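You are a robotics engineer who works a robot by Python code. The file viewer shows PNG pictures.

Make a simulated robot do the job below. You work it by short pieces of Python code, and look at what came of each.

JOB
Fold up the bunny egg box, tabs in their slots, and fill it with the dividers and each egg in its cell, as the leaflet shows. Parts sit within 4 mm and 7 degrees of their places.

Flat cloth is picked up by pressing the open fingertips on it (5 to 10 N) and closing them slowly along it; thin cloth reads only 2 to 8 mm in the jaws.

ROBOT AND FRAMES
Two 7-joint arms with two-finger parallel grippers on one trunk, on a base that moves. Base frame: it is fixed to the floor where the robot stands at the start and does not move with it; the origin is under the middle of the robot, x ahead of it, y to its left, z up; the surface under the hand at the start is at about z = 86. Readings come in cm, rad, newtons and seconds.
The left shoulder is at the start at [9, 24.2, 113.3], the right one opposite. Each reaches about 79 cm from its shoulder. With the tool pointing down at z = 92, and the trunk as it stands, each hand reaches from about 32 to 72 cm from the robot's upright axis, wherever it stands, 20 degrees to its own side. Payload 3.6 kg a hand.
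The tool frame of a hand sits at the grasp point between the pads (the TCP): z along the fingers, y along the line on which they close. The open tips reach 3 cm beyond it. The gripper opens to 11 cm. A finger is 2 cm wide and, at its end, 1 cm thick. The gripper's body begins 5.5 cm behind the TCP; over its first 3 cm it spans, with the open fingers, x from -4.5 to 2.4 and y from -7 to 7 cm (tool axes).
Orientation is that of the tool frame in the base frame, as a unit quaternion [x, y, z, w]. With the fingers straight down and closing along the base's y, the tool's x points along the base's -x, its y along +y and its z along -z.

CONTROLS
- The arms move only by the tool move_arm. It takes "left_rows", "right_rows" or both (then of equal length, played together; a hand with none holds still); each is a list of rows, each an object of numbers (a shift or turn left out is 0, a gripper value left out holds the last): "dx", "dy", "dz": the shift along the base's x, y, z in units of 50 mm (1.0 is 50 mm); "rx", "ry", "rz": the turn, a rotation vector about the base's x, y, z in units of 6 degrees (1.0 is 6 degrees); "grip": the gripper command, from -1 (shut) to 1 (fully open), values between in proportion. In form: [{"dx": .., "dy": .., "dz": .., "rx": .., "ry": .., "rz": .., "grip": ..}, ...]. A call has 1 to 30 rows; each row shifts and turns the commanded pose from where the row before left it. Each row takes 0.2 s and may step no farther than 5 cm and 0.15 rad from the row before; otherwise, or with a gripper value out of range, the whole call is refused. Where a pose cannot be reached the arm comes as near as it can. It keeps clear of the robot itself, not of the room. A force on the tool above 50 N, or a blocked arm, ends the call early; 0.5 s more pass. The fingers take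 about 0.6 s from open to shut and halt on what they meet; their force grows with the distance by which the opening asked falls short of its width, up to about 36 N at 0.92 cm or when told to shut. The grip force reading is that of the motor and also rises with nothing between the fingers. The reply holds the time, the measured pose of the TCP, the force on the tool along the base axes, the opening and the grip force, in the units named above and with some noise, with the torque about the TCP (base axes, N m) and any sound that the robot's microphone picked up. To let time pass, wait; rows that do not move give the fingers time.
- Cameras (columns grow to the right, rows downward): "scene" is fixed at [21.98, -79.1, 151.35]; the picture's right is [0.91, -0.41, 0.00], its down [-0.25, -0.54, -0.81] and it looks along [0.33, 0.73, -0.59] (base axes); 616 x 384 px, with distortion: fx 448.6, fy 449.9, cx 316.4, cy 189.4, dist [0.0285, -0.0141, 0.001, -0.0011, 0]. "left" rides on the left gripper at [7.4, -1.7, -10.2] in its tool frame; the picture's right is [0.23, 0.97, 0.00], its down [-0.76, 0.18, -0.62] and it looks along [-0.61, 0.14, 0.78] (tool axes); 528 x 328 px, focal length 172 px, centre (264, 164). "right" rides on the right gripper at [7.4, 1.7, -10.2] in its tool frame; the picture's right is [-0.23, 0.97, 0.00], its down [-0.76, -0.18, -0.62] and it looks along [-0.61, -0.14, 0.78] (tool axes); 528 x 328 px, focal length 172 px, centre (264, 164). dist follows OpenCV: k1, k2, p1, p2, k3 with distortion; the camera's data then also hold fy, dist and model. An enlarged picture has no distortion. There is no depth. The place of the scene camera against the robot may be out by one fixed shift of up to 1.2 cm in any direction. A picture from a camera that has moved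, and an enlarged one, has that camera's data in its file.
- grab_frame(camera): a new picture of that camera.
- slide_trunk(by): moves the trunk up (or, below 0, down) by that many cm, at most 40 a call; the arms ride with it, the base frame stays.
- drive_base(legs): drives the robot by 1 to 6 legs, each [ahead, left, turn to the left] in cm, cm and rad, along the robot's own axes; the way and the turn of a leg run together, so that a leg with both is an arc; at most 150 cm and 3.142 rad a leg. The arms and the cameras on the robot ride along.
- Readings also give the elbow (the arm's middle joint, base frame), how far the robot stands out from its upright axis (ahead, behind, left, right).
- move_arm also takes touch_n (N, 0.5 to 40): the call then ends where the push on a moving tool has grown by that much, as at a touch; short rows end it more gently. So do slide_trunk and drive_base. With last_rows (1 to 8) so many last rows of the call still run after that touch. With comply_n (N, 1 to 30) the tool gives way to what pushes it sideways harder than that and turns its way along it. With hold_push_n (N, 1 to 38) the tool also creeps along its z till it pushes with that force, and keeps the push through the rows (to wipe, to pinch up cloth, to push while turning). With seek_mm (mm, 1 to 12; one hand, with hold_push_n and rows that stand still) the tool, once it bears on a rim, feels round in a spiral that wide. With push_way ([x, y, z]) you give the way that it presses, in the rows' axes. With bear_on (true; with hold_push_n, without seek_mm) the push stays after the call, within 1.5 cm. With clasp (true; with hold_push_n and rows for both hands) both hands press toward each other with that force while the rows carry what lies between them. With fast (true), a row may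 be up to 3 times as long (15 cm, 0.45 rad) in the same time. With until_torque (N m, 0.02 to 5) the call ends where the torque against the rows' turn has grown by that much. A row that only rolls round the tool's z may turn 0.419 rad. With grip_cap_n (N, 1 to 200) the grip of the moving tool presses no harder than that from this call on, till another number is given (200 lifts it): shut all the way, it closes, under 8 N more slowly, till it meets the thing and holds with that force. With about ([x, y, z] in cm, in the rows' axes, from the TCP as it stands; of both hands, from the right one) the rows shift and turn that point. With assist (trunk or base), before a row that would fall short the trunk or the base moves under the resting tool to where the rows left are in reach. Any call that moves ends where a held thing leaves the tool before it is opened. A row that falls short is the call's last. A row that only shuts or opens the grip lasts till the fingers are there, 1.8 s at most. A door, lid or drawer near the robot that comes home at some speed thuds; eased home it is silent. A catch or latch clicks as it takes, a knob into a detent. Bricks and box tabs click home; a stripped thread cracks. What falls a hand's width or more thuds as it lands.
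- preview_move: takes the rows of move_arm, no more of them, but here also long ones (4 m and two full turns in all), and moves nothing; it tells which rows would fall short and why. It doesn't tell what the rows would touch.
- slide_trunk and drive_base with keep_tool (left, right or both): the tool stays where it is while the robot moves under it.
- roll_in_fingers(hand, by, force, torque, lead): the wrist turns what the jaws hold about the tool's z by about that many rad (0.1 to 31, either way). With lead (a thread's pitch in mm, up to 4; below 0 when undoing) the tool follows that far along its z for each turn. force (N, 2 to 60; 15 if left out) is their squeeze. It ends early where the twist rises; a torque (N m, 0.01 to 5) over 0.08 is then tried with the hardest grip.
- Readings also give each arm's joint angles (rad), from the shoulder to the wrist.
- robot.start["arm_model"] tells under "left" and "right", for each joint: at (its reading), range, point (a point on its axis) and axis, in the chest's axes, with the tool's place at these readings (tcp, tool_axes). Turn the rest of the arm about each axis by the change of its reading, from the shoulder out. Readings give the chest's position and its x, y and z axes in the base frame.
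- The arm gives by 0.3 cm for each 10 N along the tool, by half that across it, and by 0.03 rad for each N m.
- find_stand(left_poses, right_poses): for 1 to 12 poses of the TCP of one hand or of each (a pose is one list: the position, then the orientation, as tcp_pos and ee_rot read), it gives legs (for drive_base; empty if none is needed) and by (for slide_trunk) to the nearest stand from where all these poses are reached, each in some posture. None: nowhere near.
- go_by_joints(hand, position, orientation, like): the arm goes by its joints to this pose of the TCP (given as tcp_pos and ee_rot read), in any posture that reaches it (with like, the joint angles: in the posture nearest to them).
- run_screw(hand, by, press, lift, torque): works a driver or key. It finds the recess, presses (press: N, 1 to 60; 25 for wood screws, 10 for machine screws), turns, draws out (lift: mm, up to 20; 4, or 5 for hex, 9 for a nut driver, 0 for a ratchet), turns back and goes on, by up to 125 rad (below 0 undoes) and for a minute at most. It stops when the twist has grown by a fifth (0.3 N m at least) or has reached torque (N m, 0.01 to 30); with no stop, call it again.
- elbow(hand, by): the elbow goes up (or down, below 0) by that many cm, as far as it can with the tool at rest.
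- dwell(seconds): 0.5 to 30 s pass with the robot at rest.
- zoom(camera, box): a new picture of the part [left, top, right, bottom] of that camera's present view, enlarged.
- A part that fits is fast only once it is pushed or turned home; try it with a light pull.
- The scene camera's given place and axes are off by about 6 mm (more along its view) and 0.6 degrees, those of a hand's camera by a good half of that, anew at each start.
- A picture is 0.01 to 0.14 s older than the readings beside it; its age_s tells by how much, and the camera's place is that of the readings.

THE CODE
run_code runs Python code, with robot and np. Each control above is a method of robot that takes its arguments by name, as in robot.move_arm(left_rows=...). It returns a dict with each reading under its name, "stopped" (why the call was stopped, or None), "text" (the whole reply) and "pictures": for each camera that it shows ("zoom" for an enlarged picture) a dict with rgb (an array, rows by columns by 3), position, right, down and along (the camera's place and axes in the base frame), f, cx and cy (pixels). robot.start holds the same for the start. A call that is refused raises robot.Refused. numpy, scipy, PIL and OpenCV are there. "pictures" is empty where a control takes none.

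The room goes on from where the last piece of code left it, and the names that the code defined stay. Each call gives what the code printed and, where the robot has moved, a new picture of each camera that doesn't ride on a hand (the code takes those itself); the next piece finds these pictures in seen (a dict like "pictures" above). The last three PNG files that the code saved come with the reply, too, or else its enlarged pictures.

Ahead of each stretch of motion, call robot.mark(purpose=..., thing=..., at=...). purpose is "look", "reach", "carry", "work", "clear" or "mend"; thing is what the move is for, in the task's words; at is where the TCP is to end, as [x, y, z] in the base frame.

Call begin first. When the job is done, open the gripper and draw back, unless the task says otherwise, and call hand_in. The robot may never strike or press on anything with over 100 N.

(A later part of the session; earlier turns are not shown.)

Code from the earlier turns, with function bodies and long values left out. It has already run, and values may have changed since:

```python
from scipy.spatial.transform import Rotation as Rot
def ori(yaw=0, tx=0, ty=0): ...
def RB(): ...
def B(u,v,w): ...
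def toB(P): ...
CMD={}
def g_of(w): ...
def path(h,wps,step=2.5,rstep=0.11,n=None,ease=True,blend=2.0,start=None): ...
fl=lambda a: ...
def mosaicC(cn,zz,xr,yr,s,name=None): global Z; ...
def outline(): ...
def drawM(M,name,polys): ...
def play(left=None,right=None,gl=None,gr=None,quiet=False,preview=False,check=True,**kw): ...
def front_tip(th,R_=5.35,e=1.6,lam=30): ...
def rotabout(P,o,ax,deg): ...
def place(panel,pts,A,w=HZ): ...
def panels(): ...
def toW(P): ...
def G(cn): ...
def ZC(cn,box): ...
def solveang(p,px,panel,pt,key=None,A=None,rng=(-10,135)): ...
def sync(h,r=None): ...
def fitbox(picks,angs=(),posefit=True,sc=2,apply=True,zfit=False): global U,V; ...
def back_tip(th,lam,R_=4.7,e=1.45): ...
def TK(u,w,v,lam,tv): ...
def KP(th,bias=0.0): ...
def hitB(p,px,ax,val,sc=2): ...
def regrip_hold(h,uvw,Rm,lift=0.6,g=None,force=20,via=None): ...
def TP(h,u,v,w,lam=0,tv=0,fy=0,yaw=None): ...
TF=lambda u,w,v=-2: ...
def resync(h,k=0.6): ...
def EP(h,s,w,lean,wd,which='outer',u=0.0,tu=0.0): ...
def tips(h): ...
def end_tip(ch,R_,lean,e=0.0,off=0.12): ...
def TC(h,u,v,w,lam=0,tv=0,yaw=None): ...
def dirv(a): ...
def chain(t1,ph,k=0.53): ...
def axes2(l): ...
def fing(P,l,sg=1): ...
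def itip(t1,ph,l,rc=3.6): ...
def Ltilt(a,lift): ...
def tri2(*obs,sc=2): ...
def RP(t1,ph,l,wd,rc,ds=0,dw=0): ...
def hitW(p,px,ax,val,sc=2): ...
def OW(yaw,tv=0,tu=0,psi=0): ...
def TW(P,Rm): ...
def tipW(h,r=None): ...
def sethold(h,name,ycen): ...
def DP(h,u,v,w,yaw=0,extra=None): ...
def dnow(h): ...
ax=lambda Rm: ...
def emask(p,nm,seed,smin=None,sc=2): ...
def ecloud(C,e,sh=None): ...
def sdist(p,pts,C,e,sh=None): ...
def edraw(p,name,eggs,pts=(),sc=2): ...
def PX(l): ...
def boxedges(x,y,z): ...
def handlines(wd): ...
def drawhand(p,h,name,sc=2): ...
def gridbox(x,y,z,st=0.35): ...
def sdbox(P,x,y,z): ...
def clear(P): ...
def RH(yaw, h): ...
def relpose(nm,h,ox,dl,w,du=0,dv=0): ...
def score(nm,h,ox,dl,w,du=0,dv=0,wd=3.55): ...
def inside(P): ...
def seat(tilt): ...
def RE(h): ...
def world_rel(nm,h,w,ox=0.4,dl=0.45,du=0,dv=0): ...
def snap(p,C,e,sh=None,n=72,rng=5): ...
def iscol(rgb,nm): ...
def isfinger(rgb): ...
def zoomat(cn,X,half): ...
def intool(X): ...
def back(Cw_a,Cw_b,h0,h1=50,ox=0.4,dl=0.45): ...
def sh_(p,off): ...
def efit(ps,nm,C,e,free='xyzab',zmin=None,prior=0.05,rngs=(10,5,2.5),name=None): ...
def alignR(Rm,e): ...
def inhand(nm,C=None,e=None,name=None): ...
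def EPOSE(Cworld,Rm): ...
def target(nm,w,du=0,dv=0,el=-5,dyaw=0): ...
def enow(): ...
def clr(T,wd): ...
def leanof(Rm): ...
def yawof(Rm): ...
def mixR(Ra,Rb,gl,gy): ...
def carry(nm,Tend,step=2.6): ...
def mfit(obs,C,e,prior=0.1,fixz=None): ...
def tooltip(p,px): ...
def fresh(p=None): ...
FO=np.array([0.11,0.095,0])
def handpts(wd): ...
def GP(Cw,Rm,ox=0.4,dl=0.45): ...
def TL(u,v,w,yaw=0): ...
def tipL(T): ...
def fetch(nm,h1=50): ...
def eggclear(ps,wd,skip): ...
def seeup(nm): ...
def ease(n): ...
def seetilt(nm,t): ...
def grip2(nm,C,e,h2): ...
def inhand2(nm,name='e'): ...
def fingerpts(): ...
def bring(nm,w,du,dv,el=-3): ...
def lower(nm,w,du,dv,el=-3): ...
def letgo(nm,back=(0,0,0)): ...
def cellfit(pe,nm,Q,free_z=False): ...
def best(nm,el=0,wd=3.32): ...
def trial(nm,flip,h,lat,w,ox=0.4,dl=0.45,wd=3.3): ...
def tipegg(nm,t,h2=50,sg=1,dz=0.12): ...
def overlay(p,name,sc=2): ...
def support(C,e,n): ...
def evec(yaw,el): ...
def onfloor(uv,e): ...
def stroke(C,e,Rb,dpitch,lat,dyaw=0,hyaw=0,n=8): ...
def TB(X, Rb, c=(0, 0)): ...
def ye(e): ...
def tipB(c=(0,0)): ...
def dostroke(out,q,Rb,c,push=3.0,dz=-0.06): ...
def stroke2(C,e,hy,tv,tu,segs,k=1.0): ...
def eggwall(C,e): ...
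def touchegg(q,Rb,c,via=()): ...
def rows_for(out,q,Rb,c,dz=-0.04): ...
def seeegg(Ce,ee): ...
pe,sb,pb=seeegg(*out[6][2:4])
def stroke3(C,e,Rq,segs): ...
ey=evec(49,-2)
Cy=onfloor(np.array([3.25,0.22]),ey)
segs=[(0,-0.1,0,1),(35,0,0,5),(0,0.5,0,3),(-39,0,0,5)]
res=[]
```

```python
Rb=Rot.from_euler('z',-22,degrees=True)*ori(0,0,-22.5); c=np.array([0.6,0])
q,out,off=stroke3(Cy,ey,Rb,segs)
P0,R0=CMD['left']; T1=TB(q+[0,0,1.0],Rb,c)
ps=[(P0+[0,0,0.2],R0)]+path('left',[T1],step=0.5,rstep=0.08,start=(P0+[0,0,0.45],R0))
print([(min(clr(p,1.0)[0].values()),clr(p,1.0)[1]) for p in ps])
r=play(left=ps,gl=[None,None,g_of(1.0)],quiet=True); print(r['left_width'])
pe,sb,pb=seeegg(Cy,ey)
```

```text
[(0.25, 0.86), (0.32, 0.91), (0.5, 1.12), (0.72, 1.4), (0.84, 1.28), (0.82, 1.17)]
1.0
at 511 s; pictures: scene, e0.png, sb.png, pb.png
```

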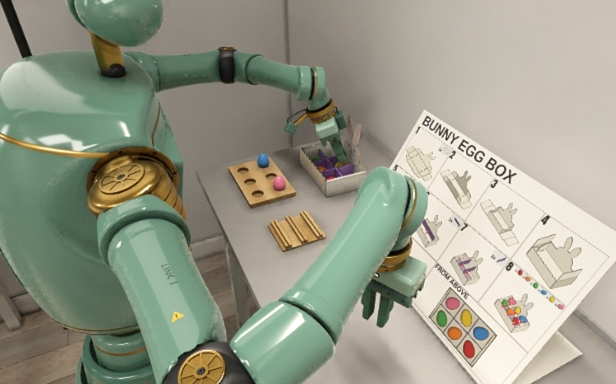

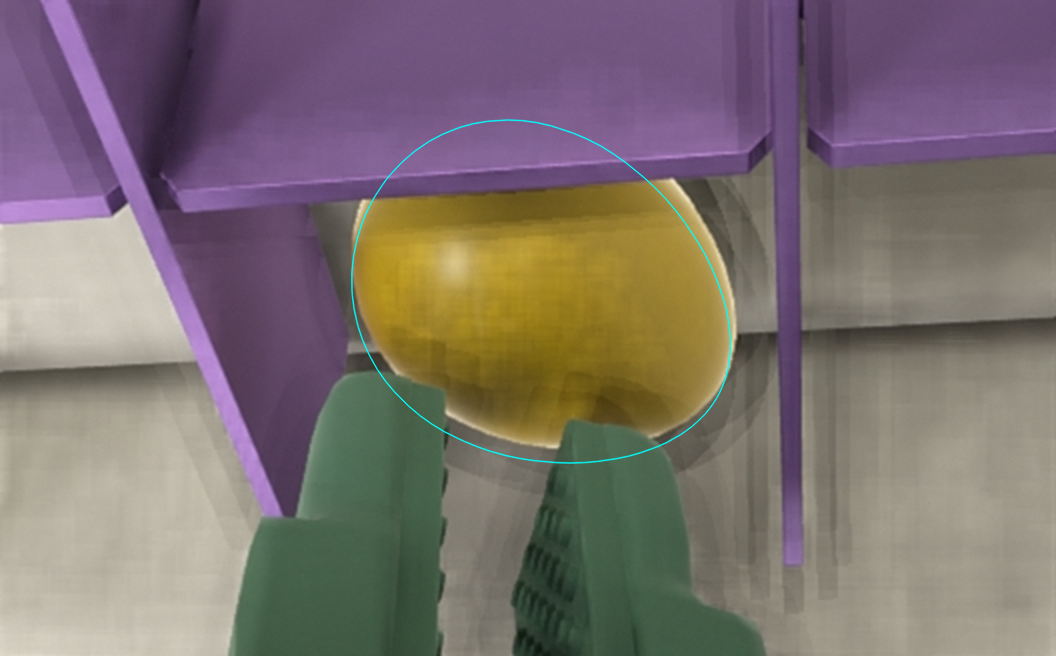

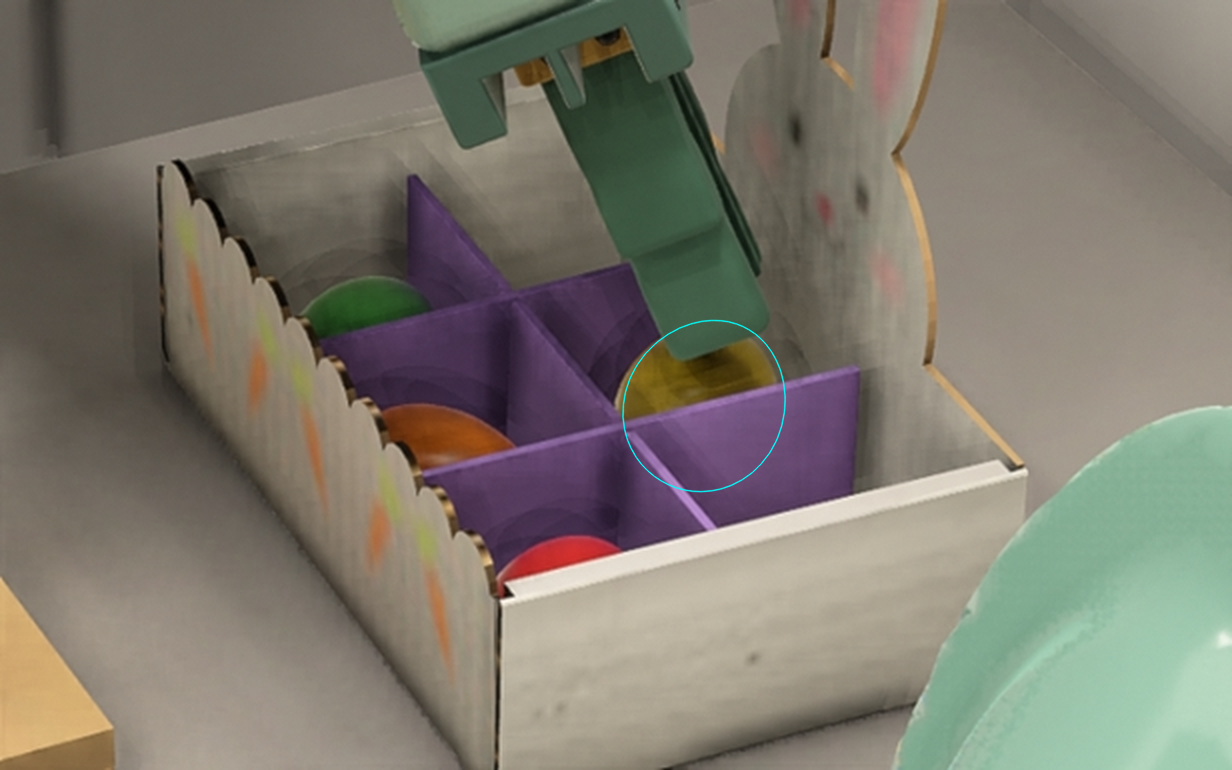

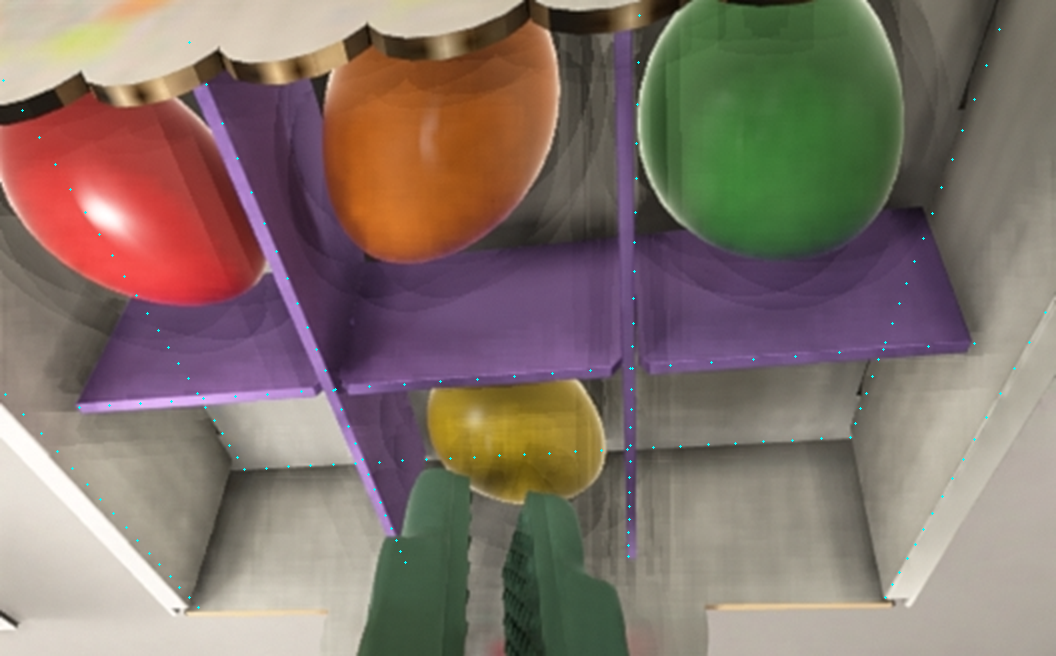

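```python
Qy=[(361,203),(352,255),(360,305),(390,366),(447,412),(500,437),(555,447),(657,436),(700,408),(728,365),(736,315),(720,252),(680,184)]
C,e=cellfit(pe,'yellow',Qy)
for nm_,px,w_ in (('corner R',(232,471),0.16),('corner L',(851,439),0.16),('long R end',(78,409),3.77),('long L end',(970,346),3.77),('L short front',(623,35),3.77),('L short tip',(632,556),3.77)): print(nm_,hitB(pb,px,2,w_).round(2))
Qs=[(617,395),(632,362),(657,338),(760,342),(775,368),(779,380)]
C2,e2,err=mfit([(pe,Qy),(sb,Qs)],C,e,0.02,fixz=85.97+1.76); print(toB(C2).round(2),ye(RB().inv().apply(e2)),err)
```

```text
yellow [2.98 0.29 1.76] yaw 48.4 el -0.3 0.024
corner R [ 5.36 -8.25  0.16]
corner L [5.37 7.9  0.16]
long R end [-0.09 -7.75  3.77]
long L end [-0.06  7.66  3.77]
L short front [-4.62  2.43  3.77]
L short tip [4.99 2.69 3.77]
[3.09 0.28 1.74] (np.float64(47.5), np.float64(-0.5)) 0.089
at 511 s; pictures: none, as the robot has not moved
```

```python
ey=evec(48,-1.5); Cy=onfloor(np.array([2.99,0.30]),ey)
segs=[(0,-0.4,0,2),(35,0,0,5),(0,0.5,0,3),(-38,0,0,5)]
Rb=Rot.from_euler('z',-22,degrees=True)*ori(0,3,-22.5)
q,out,off=stroke3(Cy,ey,Rb,segs); c=np.array([0.72-off[:,0].max(),0])
cl=[clr(TB(q,Rb,c),1.0)]+[clr(TB(o[0],o[1],c),1.0) for o in out]
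print(out[-1][2].round(2),c,[min(x[0].values()) for x in cl],[x[1] for x in cl],[eggwall(o[2],o[3]) for o in out])
assert min(min(x[0].values()) for x in cl)>0.15 and min(x[1] for x in cl)>0.2
r=play(left=[TB(q+[0,0,z],Rb,c) for z in (0.6,0.3,0.12,0.0,-0.1,-0.2,-0.3,-0.4)],touch_n=2.0,quiet=True); fresh()
print(r['stopped'],r['left_contact_force'],(tipB(c)-q).round(2)); assert r['stopped'] and abs(tipB(c)[2]-q[2])<0.3
PS=rows_for(out,q,Rb,c,dz=-0.06)
r=play(left=PS[:7],hold_push_n=4,quiet=True); print(r['stopped'],r['left_contact_force'])
pe,sb,pb=seeegg(*out[6][2:4]); print((CMD['left'][0]-PS[6][0]).round(2),clr(CMD['left'],1.0))
```

```text
[2.8  0.08 1.76] [0.33246796 0.        ] [0.34, 0.59, 0.31, 0.35, 0.43, 0.53, 0.47, 0.36, 0.41, 0.46, 0.52, 0.67, 0.78, 0.65, 0.51, 0.39] [1.22, 1.1, 1.13, 1.19, 1.29, 1.43, 1.26, 0.98, 1.37, 1.76, 2.17, 2.32, 2.25, 1.91, 1.59, 1.29] [0.41, 0.27, 0.37, 0.43, 0.36, 0.3, 0.27, 0.25, 0.23, 0.21, 0.25, 0.32, 0.4, 0.51, 0.61]
stopped in row 7 (left hand): the force on the tool changed by as much as was asked; the commanded pose now lies on the row's line, as far along as the tool got [-0.4, 1.1, 1.8] [-0.06 -0.02 -0.11]
None [-1.3, -1.7, 4.9]
[0.18 0.07 0.04] ({'div': 0.39, 'front': 5.91, 'end': 5.2, 'bunny': 0.76}, 0.86)
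at 514 s; pictures: scene, e0.png, sb.png, pb.png
```

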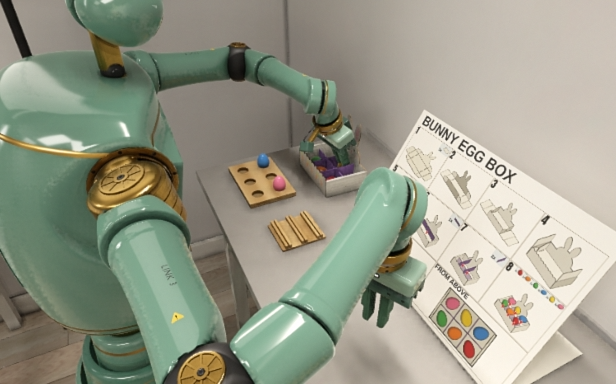

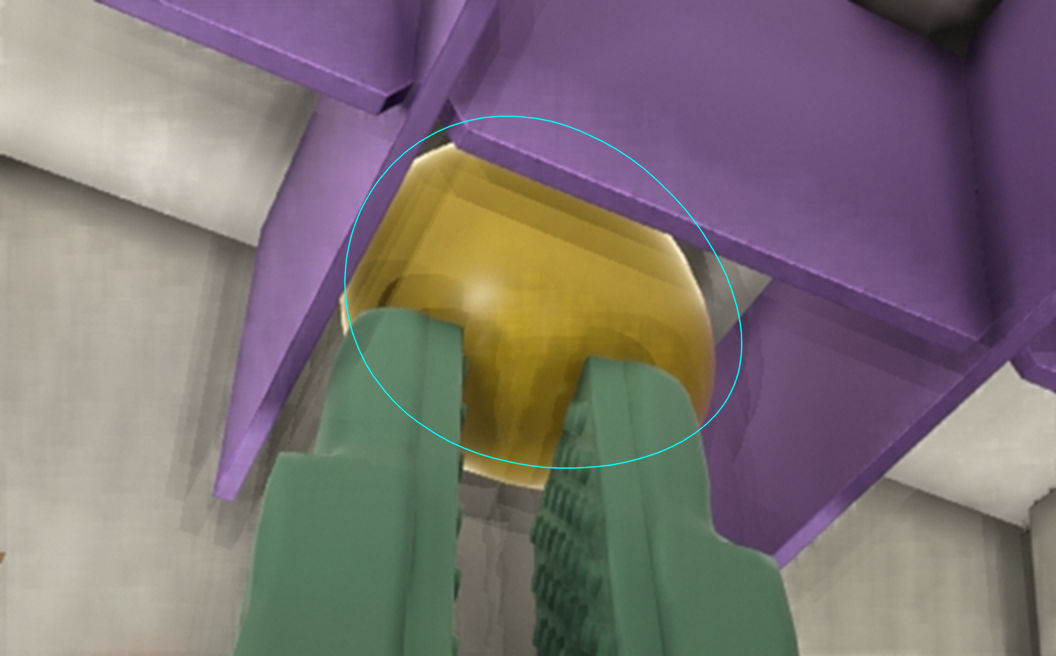

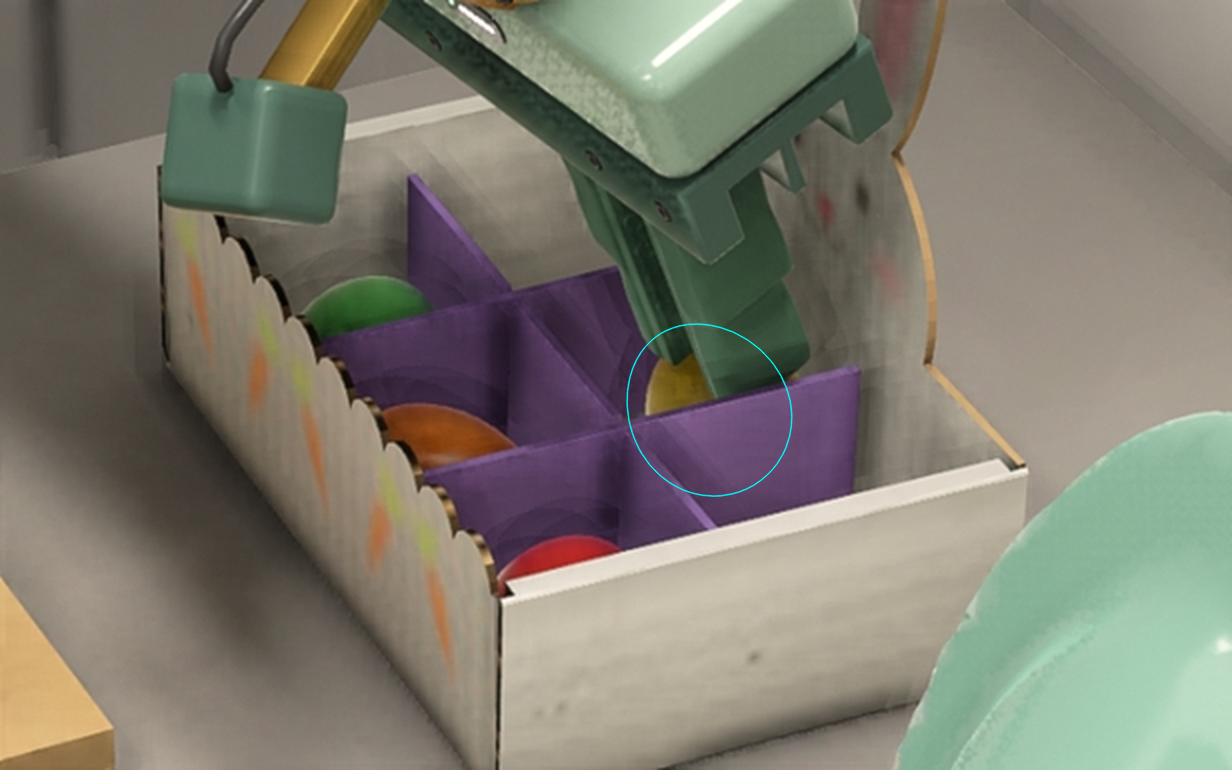

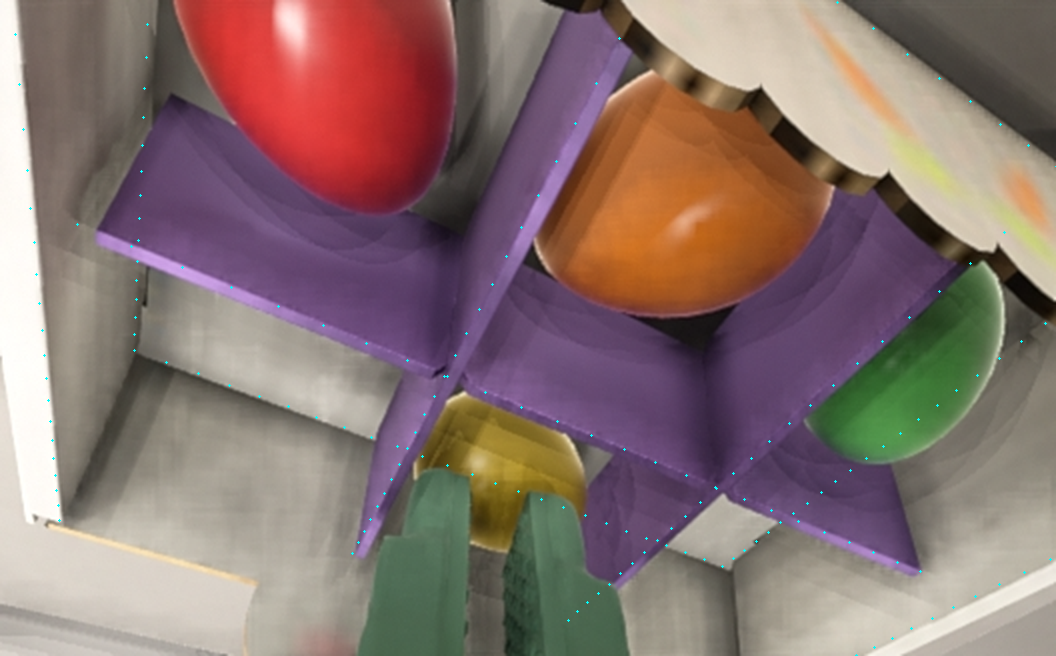

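```python
Qy=[(343,297),(345,330),(416,160),(450,143),(674,238),(700,290),(714,350),(710,415),(466,467),(505,481),(540,488)]
Qs=[(645,410),(648,385),(660,360),(797,378)]
Ce,ee=out[6][2:4]; print(Ce.round(2),ye(ee))
for obs in ([(pe,Qy)],[(pe,Qy),(sb,Qs)]):
    C2,e2,err=mfit(obs,B(*Ce),RB().apply(evec(70,-2)),0.02,fixz=85.97+1.76); print(toB(C2).round(2),ye(RB().inv().apply(e2)),err)
edraw(pe,'e0.png',[(C2,e2)])
```

```text
[3.13 0.11 1.76] (np.float64(83.4), np.float64(-1.5))
[3.45 0.15 1.76] (np.float64(73.7), np.float64(1.5)) 0.016
[3.52 0.15 1.74] (np.float64(73.9), np.float64(3.0)) 0.134
at 514 s; pictures: e0.png
```

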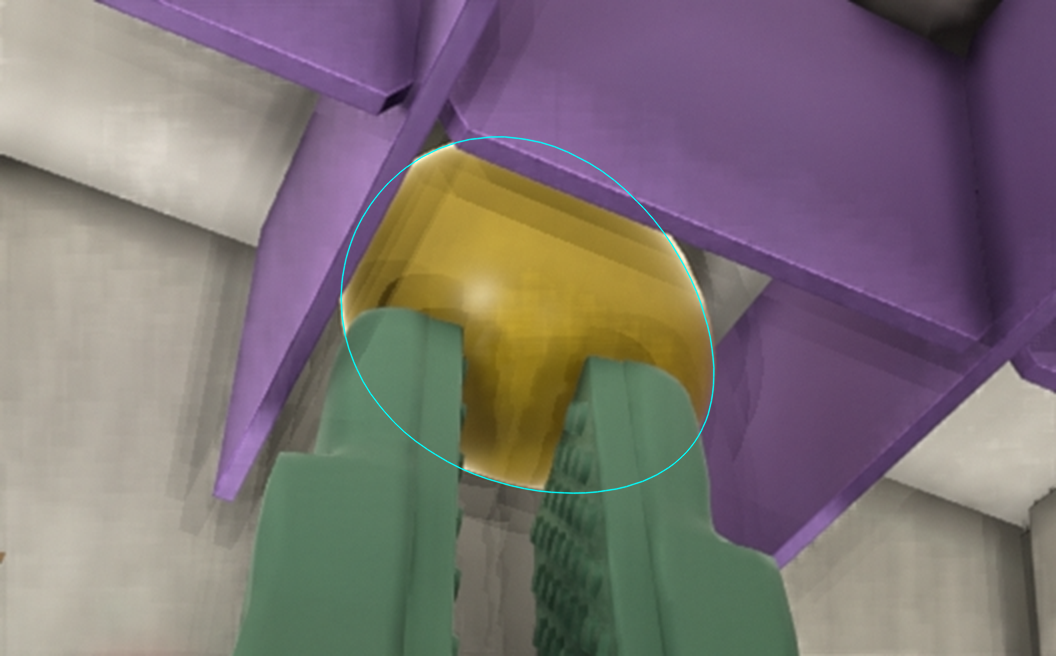

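```python
def gostroke(Ce,ee,segs,wd=1.0,push=4,run=True,minf=0.15,minb=0.2):
    P0,R0=CMD['left']; Rq=RB().inv()*R0
    q,out,off=stroke3(Ce,ee,Rq,segs); cc=(intool(B(*q))-FO)[:2]; dX=tipB(cc)-q
    ps=[TB(o[0]+dX,o[1],cc) for o in out]; cl=[clr(p,wd) for p in ps]
    print('contact',cc.round(2),dX.round(2),'x range',(cc[0]+off[:,0]).min().round(2),(cc[0]+off[:,0]).max().round(2),'end',out[-1][2].round(2),ye(out[-1][3]))
    print([min(x[0].values()) for x in cl],[x[1] for x in cl],[eggwall(o[2],o[3]) for o in out])
    if not run or min(min(x[0].values()) for x in cl)<minf or min(x[1] for x in cl)<minb: print('not run'); return None
    r=play(left=ps,hold_push_n=push,quiet=True); print(r['stopped'],r['left_contact_force'])
    o=seeegg(*out[-1][2:4]); print((CMD['left'][0]-ps[-1][0]).round(2),clr(CMD['left'],wd)); return o+tuple(out[-1][2:4])
ee=evec(74,1.5); Ce=onfloor(np.array([3.46,0.15]),ee)
o=gostroke(Ce,ee,[(0,0.25,0,1),(15,0.1,0,3),(0,0.5,0,3)],push=3.5)
if o: pe,sb,pb,Ce,ee=o
```

```text
contact [ 0.54 -0.06] [ 0.02  0.01 -0.06] x range -0.29 0.54 end [2.53 0.25 1.77] (np.float64(89.8), np.float64(1.5))
[0.57, 0.48, 0.41, 0.33, 0.31, 0.01, -0.08] [1.48, 1.46, 1.49, 1.55, 2.1, 2.51, 3.03] [0.2, 0.16, 0.13, 0.12, 0.12, 0.12, 0.12]
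not run
at 514 s; pictures: none, as the robot has not moved
```

```python
def stroke3(C,e,Rq,segs):
    C=C.copy(); e=e.copy(); q=support(C,e,-Rq.apply([0,0,1])); X=q.copy(); q0=q.copy(); out=[]; sub=6; off=[np.zeros(3)]; dn=np.array([0,0,-1.])
    for sg in segs:
        dyaw,lat,dpitch,n=sg[:4]; dl=sg[4] if len(sg)>4 else 0
        for i in range(n*sub):
            d=np.r_[e[:2]/np.linalg.norm(e[:2]),0]; wh=(np.radians(dpitch)*np.cross(d,[0,0,1])-lat/1.6*d)/(n*sub); wz=np.array([0,0,np.radians(dyaw)])/(n*sub)
            pf=support(C,e,dn); nn=-Rq.apply([0,0,1]); q=support(C,e,nn); dR=Rot.from_rotvec(wh+wz); ty=Rq.apply([0,1,0])
            dH=Rot.from_rotvec(wz+wh-(wh@ty)*ty+ty*np.radians(dl)/(n*sub))
            q2=pf+dR.apply(q-pf); X=q2+dH.apply(X-q); Rq=dH*Rq; C=pf+dR.apply(C-pf); e=dR.apply(e); C=onfloor(C,e)
            if (i+1)%sub==0: out.append((X.copy(),Rq,C.copy(),e.copy())); off.append(Rq.inv().apply(support(C,e,-Rq.apply([0,0,1]))-X))
    return q0,out,np.array(off)
ee=evec(74,1.5); Ce=onfloor(np.array([3.46,0.15]),ee)
o=gostroke(Ce,ee,[(0,0.2,0,1),(15,0.1,0,3,2),(0,0.42,0,3,7)],push=3.5)
if o: pe,sb,pb,Ce,ee=o
```

```text
contact [ 0.54 -0.06] [ 0.02  0.01 -0.06] x range -0.45 0.54 end [2.66 0.24 1.77] (np.float64(89.7), np.float64(1.5))
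[0.53, 0.45, 0.39, 0.33, 0.38, 0.28, 0.03] [1.35, 1.21, 1.11, 1.09, 1.29, 1.23, 1.33] [0.21, 0.17, 0.14, 0.13, 0.13, 0.13, 0.13]
not run
at 514 s; pictures: none, as the robot has not moved
```

```python
o=gostroke(Ce,ee,[(0,0.2,0,1),(15,0.1,0,3,1),(0,0.27,0,2,4)],push=3.5)
if o: pe,sb,pb,Ce,ee=o
```

```text
contact [ 0.54 -0.06] [ 0.02  0.01 -0.06] x range -0.17 0.54 end [2.81 0.24 1.77] (np.float64(89.5), np.float64(1.5))
[0.53, 0.45, 0.38, 0.32, 0.37, 0.28] [1.35, 1.26, 1.21, 1.22, 1.48, 1.46] [0.21, 0.17, 0.14, 0.13, 0.13, 0.13]
None [0.2, -0.1, 3.3]
[ 0.11 -0.05  0.11] ({'div': 0.37, 'front': 4.73, 'end': 5.37, 'bunny': 1.42}, 1.45)
at 516 s; pictures: scene, e0.png, sb.png, pb.png
```

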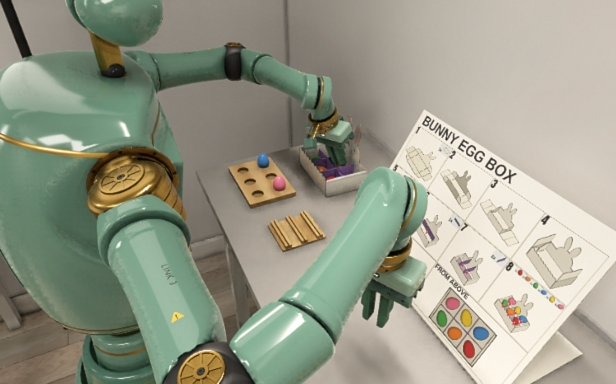

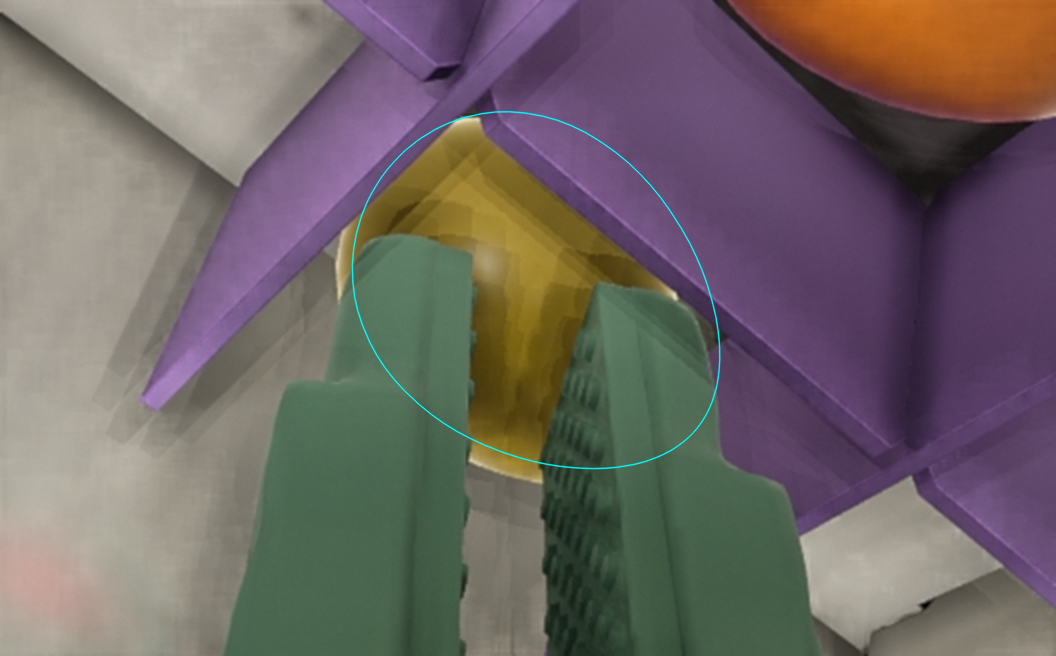

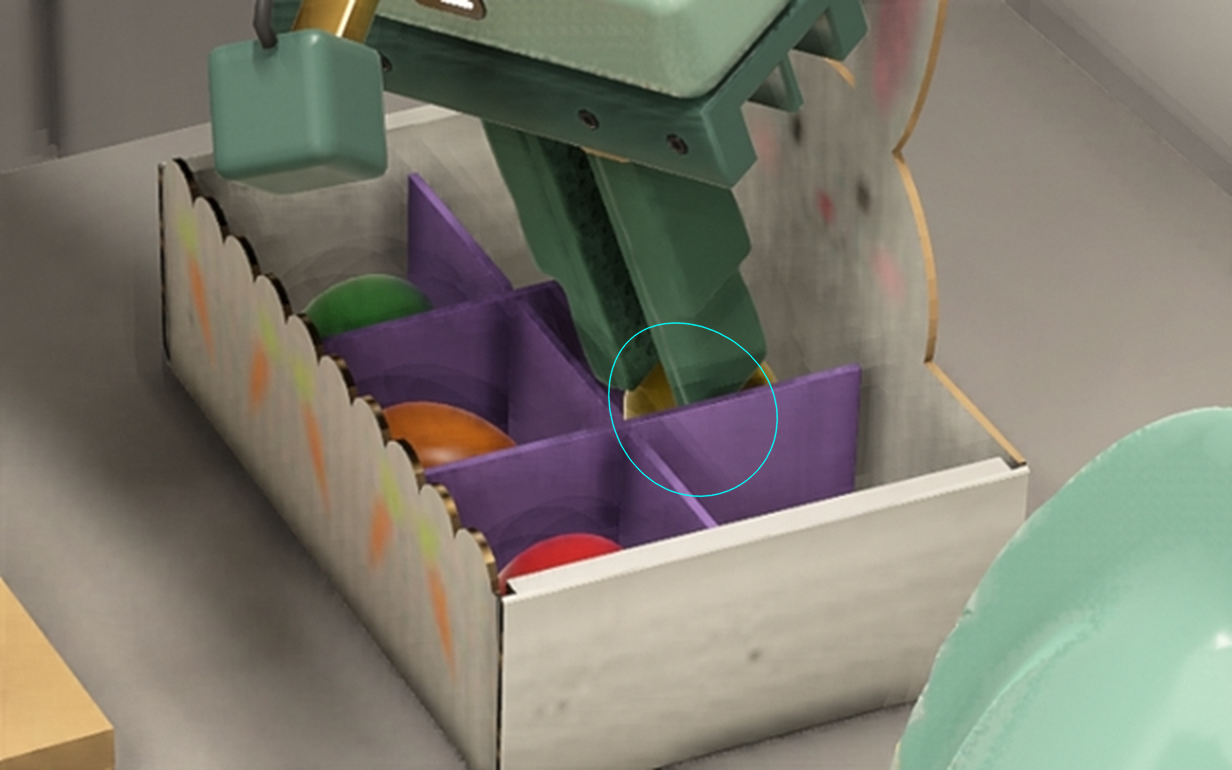

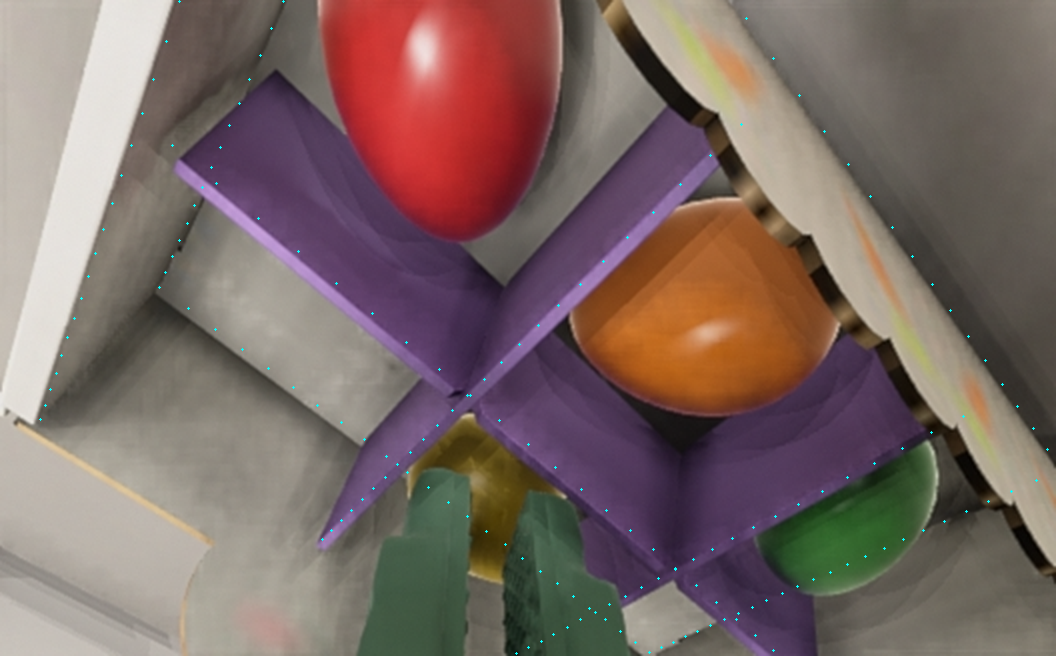

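```python
Qy=[(347,228),(336,265),(338,297),(455,120),(478,116),(677,297),(470,460),(505,474),(540,482)]
C2,e2,err=mfit([(pe,Qy)],B(*Ce),RB().apply(evec(84,0)),0.02,fixz=85.97+1.76); print(toB(C2).round(2),ye(RB().inv().apply(e2)),err)
Cy=toB(C2); ey=RB().inv().apply(e2)
P0,R0=CMD['left']; Rb=RB().inv()*R0; q=support(Cy,ey,-Rb.apply([0,0,1])); c=np.array([0.7,0]); T1=TB(q+[0,0,0.9],Rb,c)
ps=[(P0+[0,0,0.2],R0)]+path('left',[T1],step=0.55,rstep=0.08,start=(P0+[0,0,0.55],R0))
cl=[(min(clr(p,1.0)[0].values()),clr(p,1.0)[1]) for p in ps]; print(cl,clr(TB(q,Rb,c),1.0)); assert min(x[1] for x in cl)>0.2
r=play(left=ps,quiet=True)
pe,sb,pb=seeegg(Cy,ey)
```

```text
[3.12 0.17 1.76] (np.float64(79.2), np.float64(6.1)) 0.031
[(0.37, 1.47), (0.47, 1.29), (0.59, 1.02), (0.72, 0.76), (0.62, 0.59)] ({'div': 0.48, 'front': 5.55, 'end': 5.61, 'bunny': 0.62}, 0.58)
at 518 s; pictures: scene, e0.png, sb.png, pb.png
```

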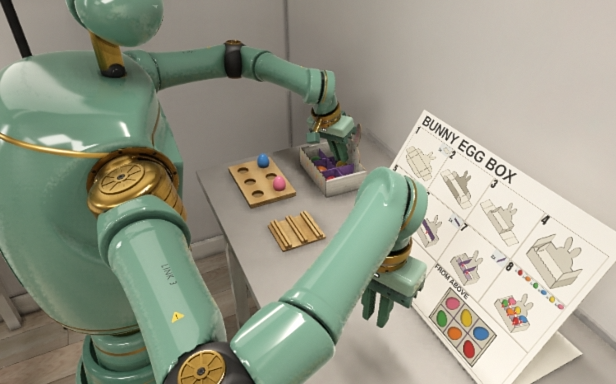

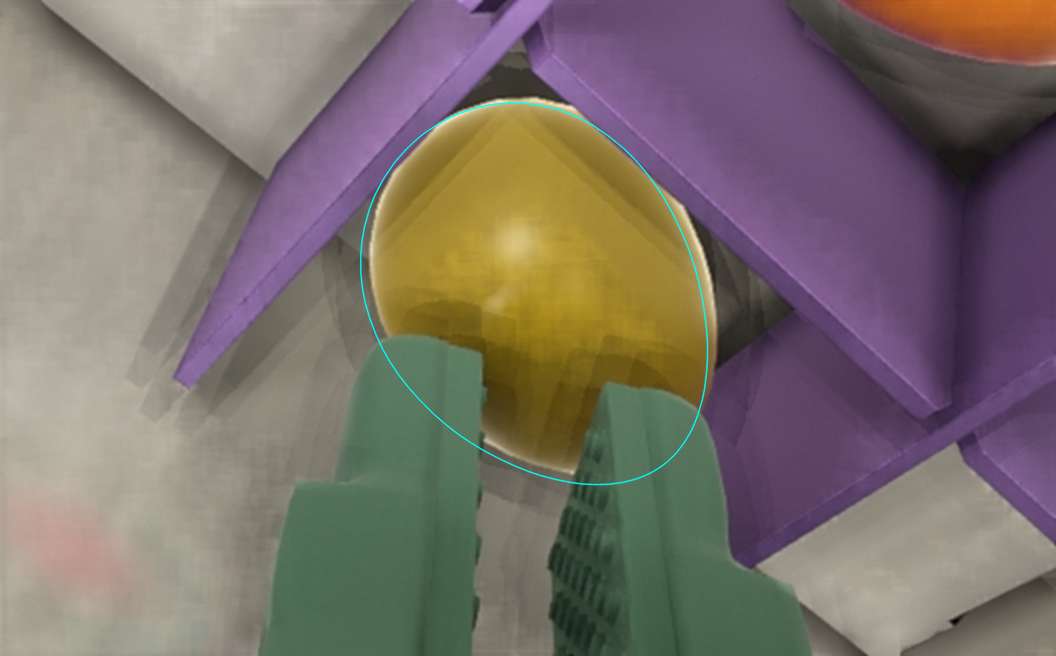

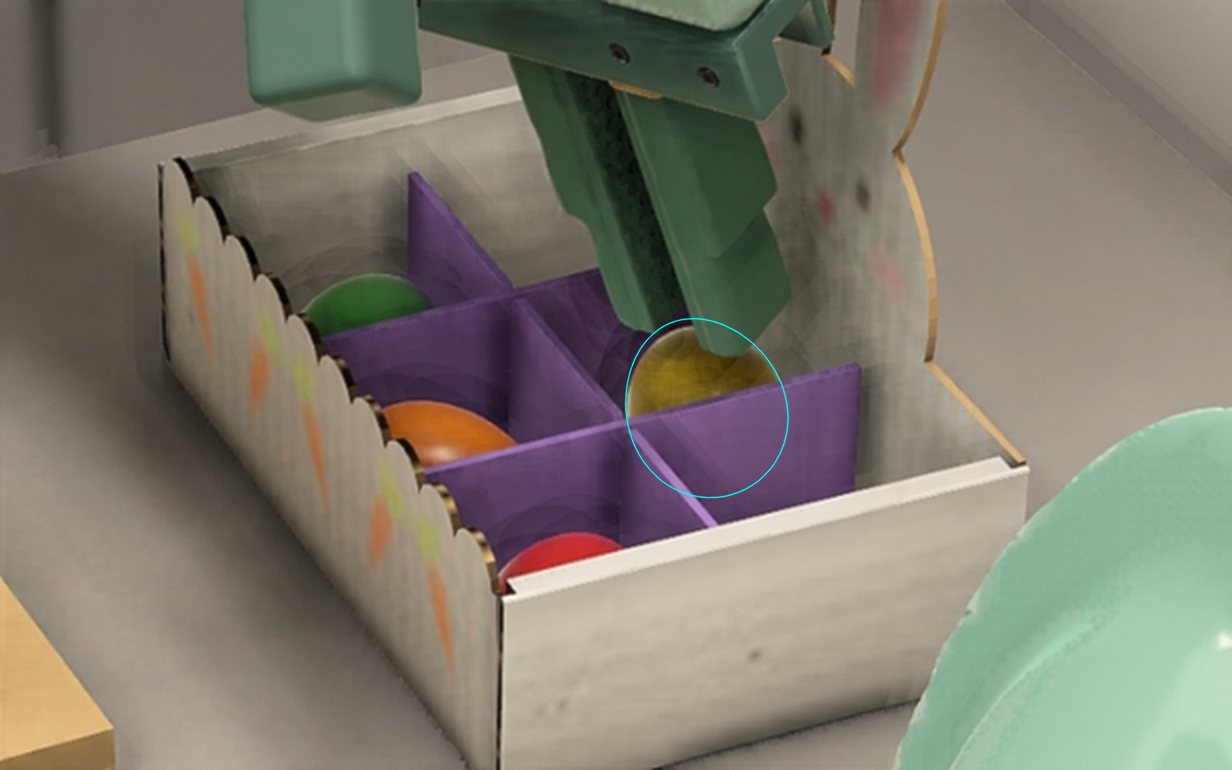

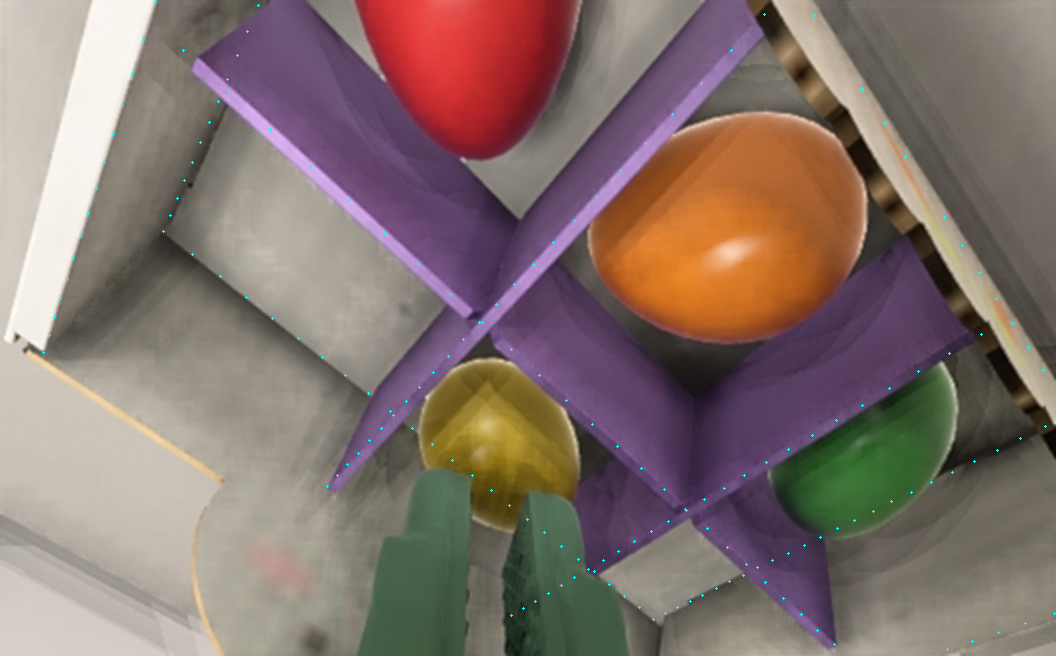

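```python
Qy=[(388,334),(372,285),(371,230),(392,175),(445,119),(485,102),(530,97),(572,106),(685,208),(708,265),(717,325),(714,378),(485,441),(530,463),(572,472)]
C2,e2=cellfit(pe,'yellow',Qy); Cy=toB(C2); ey=RB().inv().apply(e2); ey=evec(ye(ey)[0],-1); Cy=onfloor(Cy,ey)
for nm_,px,w_ in (('corner R',(164,233),0.16),('corner L',(661,622),0.16),('long R end',(198,63),3.77),('long L end',(833,646),3.77),('L short front',(973,336),3.77),('R short front',(758,30),3.77),('R short tip',(333,489),3.77)): print(nm_,hitB(pb,px,2,w_).round(2))
for hy,sd,ln in ((26,0,-17),(22,-4,-18),(26,-6,-18),(18,-4,-18)):
  for lat in (0.55,0.7):
    Rb=Rot.from_euler('z',hy,degrees=True)*ori(0,sd,ln); segs=[(0,lat,0,3,4),(-42,0,0,6,-4)]
    q,out,off=stroke3(Cy,ey,Rb,segs); c=np.array([0.72,0])
    cl=[clr(TB(q,Rb,c),1.0)]+[clr(TB(o[0],o[1],c),1.0) for o in out]
    print((hy,sd,ln,lat),out[-1][2].round(2),[min(x[0].values()) for x in cl],min(x[1] for x in cl),min(eggwall(o[2],o[3]) for o in out))
```

```text
yellow [2.98 0.19 1.76] yaw 77.4 el 0.8 0.018
corner R [ 5.32 -7.83  0.16]
corner L [5.23 8.12 0.16]
long R end [-0.12 -7.49  3.77]
long L end [-0.08  7.74  3.77]
L short front [-5.11  2.57  3.77]
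R short front [-5.07 -2.53  3.77]
R short tip [ 4.97 -2.47  3.77]
(26, 0, -17, 0.55) [2.62 0.19 1.76] [0.42, 0.54, 0.59, 0.23, 0.35, 0.48, 0.51, 0.45, 0.29, 0.16] 0.19 0.09
(26, 0, -17, 0.7) [2.47 0.23 1.76] [0.42, 0.58, 0.38, -0.01, 0.06, 0.24, 0.36, 0.27, 0.1, -0.04] 0.19 0.05
(22, -4, -18, 0.55) [2.62 0.19 1.76] [0.27, 0.38, 0.49, 0.32, 0.44, 0.57, 0.73, 0.62, 0.46, 0.33] -0.19 0.09
(22, -4, -18, 0.7) [2.47 0.23 1.76] [0.27, 0.41, 0.47, 0.04, 0.13, 0.27, 0.46, 0.42, 0.24, 0.1] -0.19 0.05
(26, -6, -18, 0.55) [2.62 0.19 1.76] [0.16, 0.3, 0.41, 0.26, 0.36, 0.48, 0.62, 0.77, 0.6, 0.45] -0.49 0.09
(26, -6, -18, 0.7) [2.47 0.23 1.76] [0.16, 0.33, 0.41, -0.03, 0.08, 0.17, 0.32, 0.52, 0.38, 0.22] -0.49 0.05
(18, -4, -18, 0.55) [2.62 0.19 1.76] [0.3, 0.4, 0.51, 0.4, 0.53, 0.67, 0.75, 0.58, 0.44, 0.32] -0.06 0.09
(18, -4, -18, 0.7) [2.47 0.23 1.76] [0.3, 0.43, 0.54, 0.12, 0.23, 0.38, 0.56, 0.38, 0.22, 0.1] -0.06 0.05
at 518 s; pictures: none, as the robot has not moved
```

```python
Rb=Rot.from_euler('z',24,degrees=True)*ori(0,1,-18.5); c=np.array([0.72,0]); segs=[(0,0.58,0,3,4),(-38,0,0,6,-1)]
q,out,off=stroke3(Cy,ey,Rb,segs); cl=[clr(TB(q,Rb,c),1.0)]+[clr(TB(o[0],o[1],c),1.0) for o in out]
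print([min(x[0].values()) for x in cl],[x[1] for x in cl]); assert min(min(x[0].values()) for x in cl)>0.12 and min(x[1] for x in cl)>0.3
r=play(left=[TB(q+[0,0,z],Rb,c) for z in (0.55,0.25,0.1,0.0,-0.1,-0.2,-0.3,-0.4)],touch_n=2.0,quiet=True); fresh()
print(r['stopped'],r['left_contact_force'],(tipB(c)-q).round(2)); assert r['stopped'] and abs(tipB(c)[2]-q[2])<0.3
o=gostroke(Cy,ey,segs,push=3.2,minf=0.1)
if o: pe,sb,pb,Ce,ee=o
```

```text
[0.44, 0.57, 0.51, 0.12, 0.26, 0.43, 0.49, 0.4, 0.24, 0.12] [0.34, 1.13, 1.36, 1.59, 1.52, 1.48, 1.4, 1.13, 0.73, 0.27]
Traceback (most recent call last):
  File "code219", line 3, in <module>
    print([min(x[0].values()) for x in cl],[x[1] for x in cl]); assert min(min(x[0].values()) for x in cl)>0.12 and min(x[1] for x in cl)>0.3
                                                                       ^^^^^^^^^^^^^^^^^^^^^^^^^^^^^^^^^^^^^^^^^^^^^^^^^^^^^^^^^^^^^^^^^^^^^^
AssertionError
at 518 s; pictures: none, as the robot has not moved
```

```python
res=[]; c=np.array([0.75,0])
for hy in (14,20,26):
  for sd in (-2,1,4):
    for ln in (-19,-22):
     for d1 in (2,6):
      Rb=Rot.from_euler('z',hy,degrees=True)*ori(0,sd,ln); segs=[(0,0.52,0,3,d1),(-38,0,0,6,-3)]
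      q,out,off=stroke3(Cy,ey,Rb,segs); cl=[clr(TB(q,Rb,c),1.0)]+[clr(TB(out[i][0],out[i][1],c),1.0) for i in (2,5,8)]
      f=min(min(x[0].values()) for x in cl); b=min(x[1] for x in cl); res.append((min(f,b*0.6),hy,sd,ln,d1,f,b))
res.sort(key=lambda x:-x[0]); print(res[:4]); _,hy,sd,ln,d1,f,b=res[0]; assert f>0.18 and b>0.3
Rb=Rot.from_euler('z',hy,degrees=True)*ori(0,sd,ln); segs=[(0,0.52,0,3,d1),(-38,0,0,6,-3)]; q,out,off=stroke3(Cy,ey,Rb,segs)
ps=path('left',[TB(q+[0,0,0.4],Rb,c)],step=0.4,rstep=0.09,ease=False)+[TB(q+[0,0,z],Rb,c) for z in (0.2,0.08,0.0,-0.1,-0.2,-0.3,-0.4)]
r=play(left=ps,touch_n=2.0,quiet=True); fresh()
print(r['stopped'],r['left_contact_force'],(tipB(c)-q).round(2)); assert r['stopped'] and abs(tipB(c)[2]-q[2])<0.3
o=gostroke(Cy,ey,segs,push=3.2,minf=0.08)
if o: pe,sb,pb,Ce,ee=o
```

```text
[(0.29, 20, -2, -22, 6, 0.29, 0.76), (0.28, 14, -2, -22, 6, 0.28, 0.8), (0.23, 14, -2, -22, 2, 0.23, 0.95), (0.22, 26, 1, -19, 6, 0.22, 0.4)]
stopped in row 9 (left hand): the force on the tool changed by as much as was asked; the commanded pose now lies on the row's line, as far along as the tool got [-0.6, -0.3, 1.3] [ 0.08 -0.16  0.03]
contact [0.79 0.18] [-0.01 -0.    0.03] x range 0.12 0.79 end [2.64 0.2  1.76] (np.float64(39.1), np.float64(-1.0))
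[0.25, 0.36, 0.38, 0.47, 0.58, 0.72, 0.76, 0.6, 0.47] [0.94, 1.33, 1.74, 1.78, 1.79, 1.75, 1.52, 1.27, 1.03] [0.17, 0.13, 0.09, 0.14, 0.21, 0.28, 0.37, 0.46, 0.56]
None [-0.3, 1.3, 2.8]
[-0.04  0.28 -0.12] ({'div': 0.18, 'front': 4.92, 'end': 4.74, 'bunny': 1.87}, 1.11)
at 522 s; pictures: scene, e0.png, sb.png, pb.png
```

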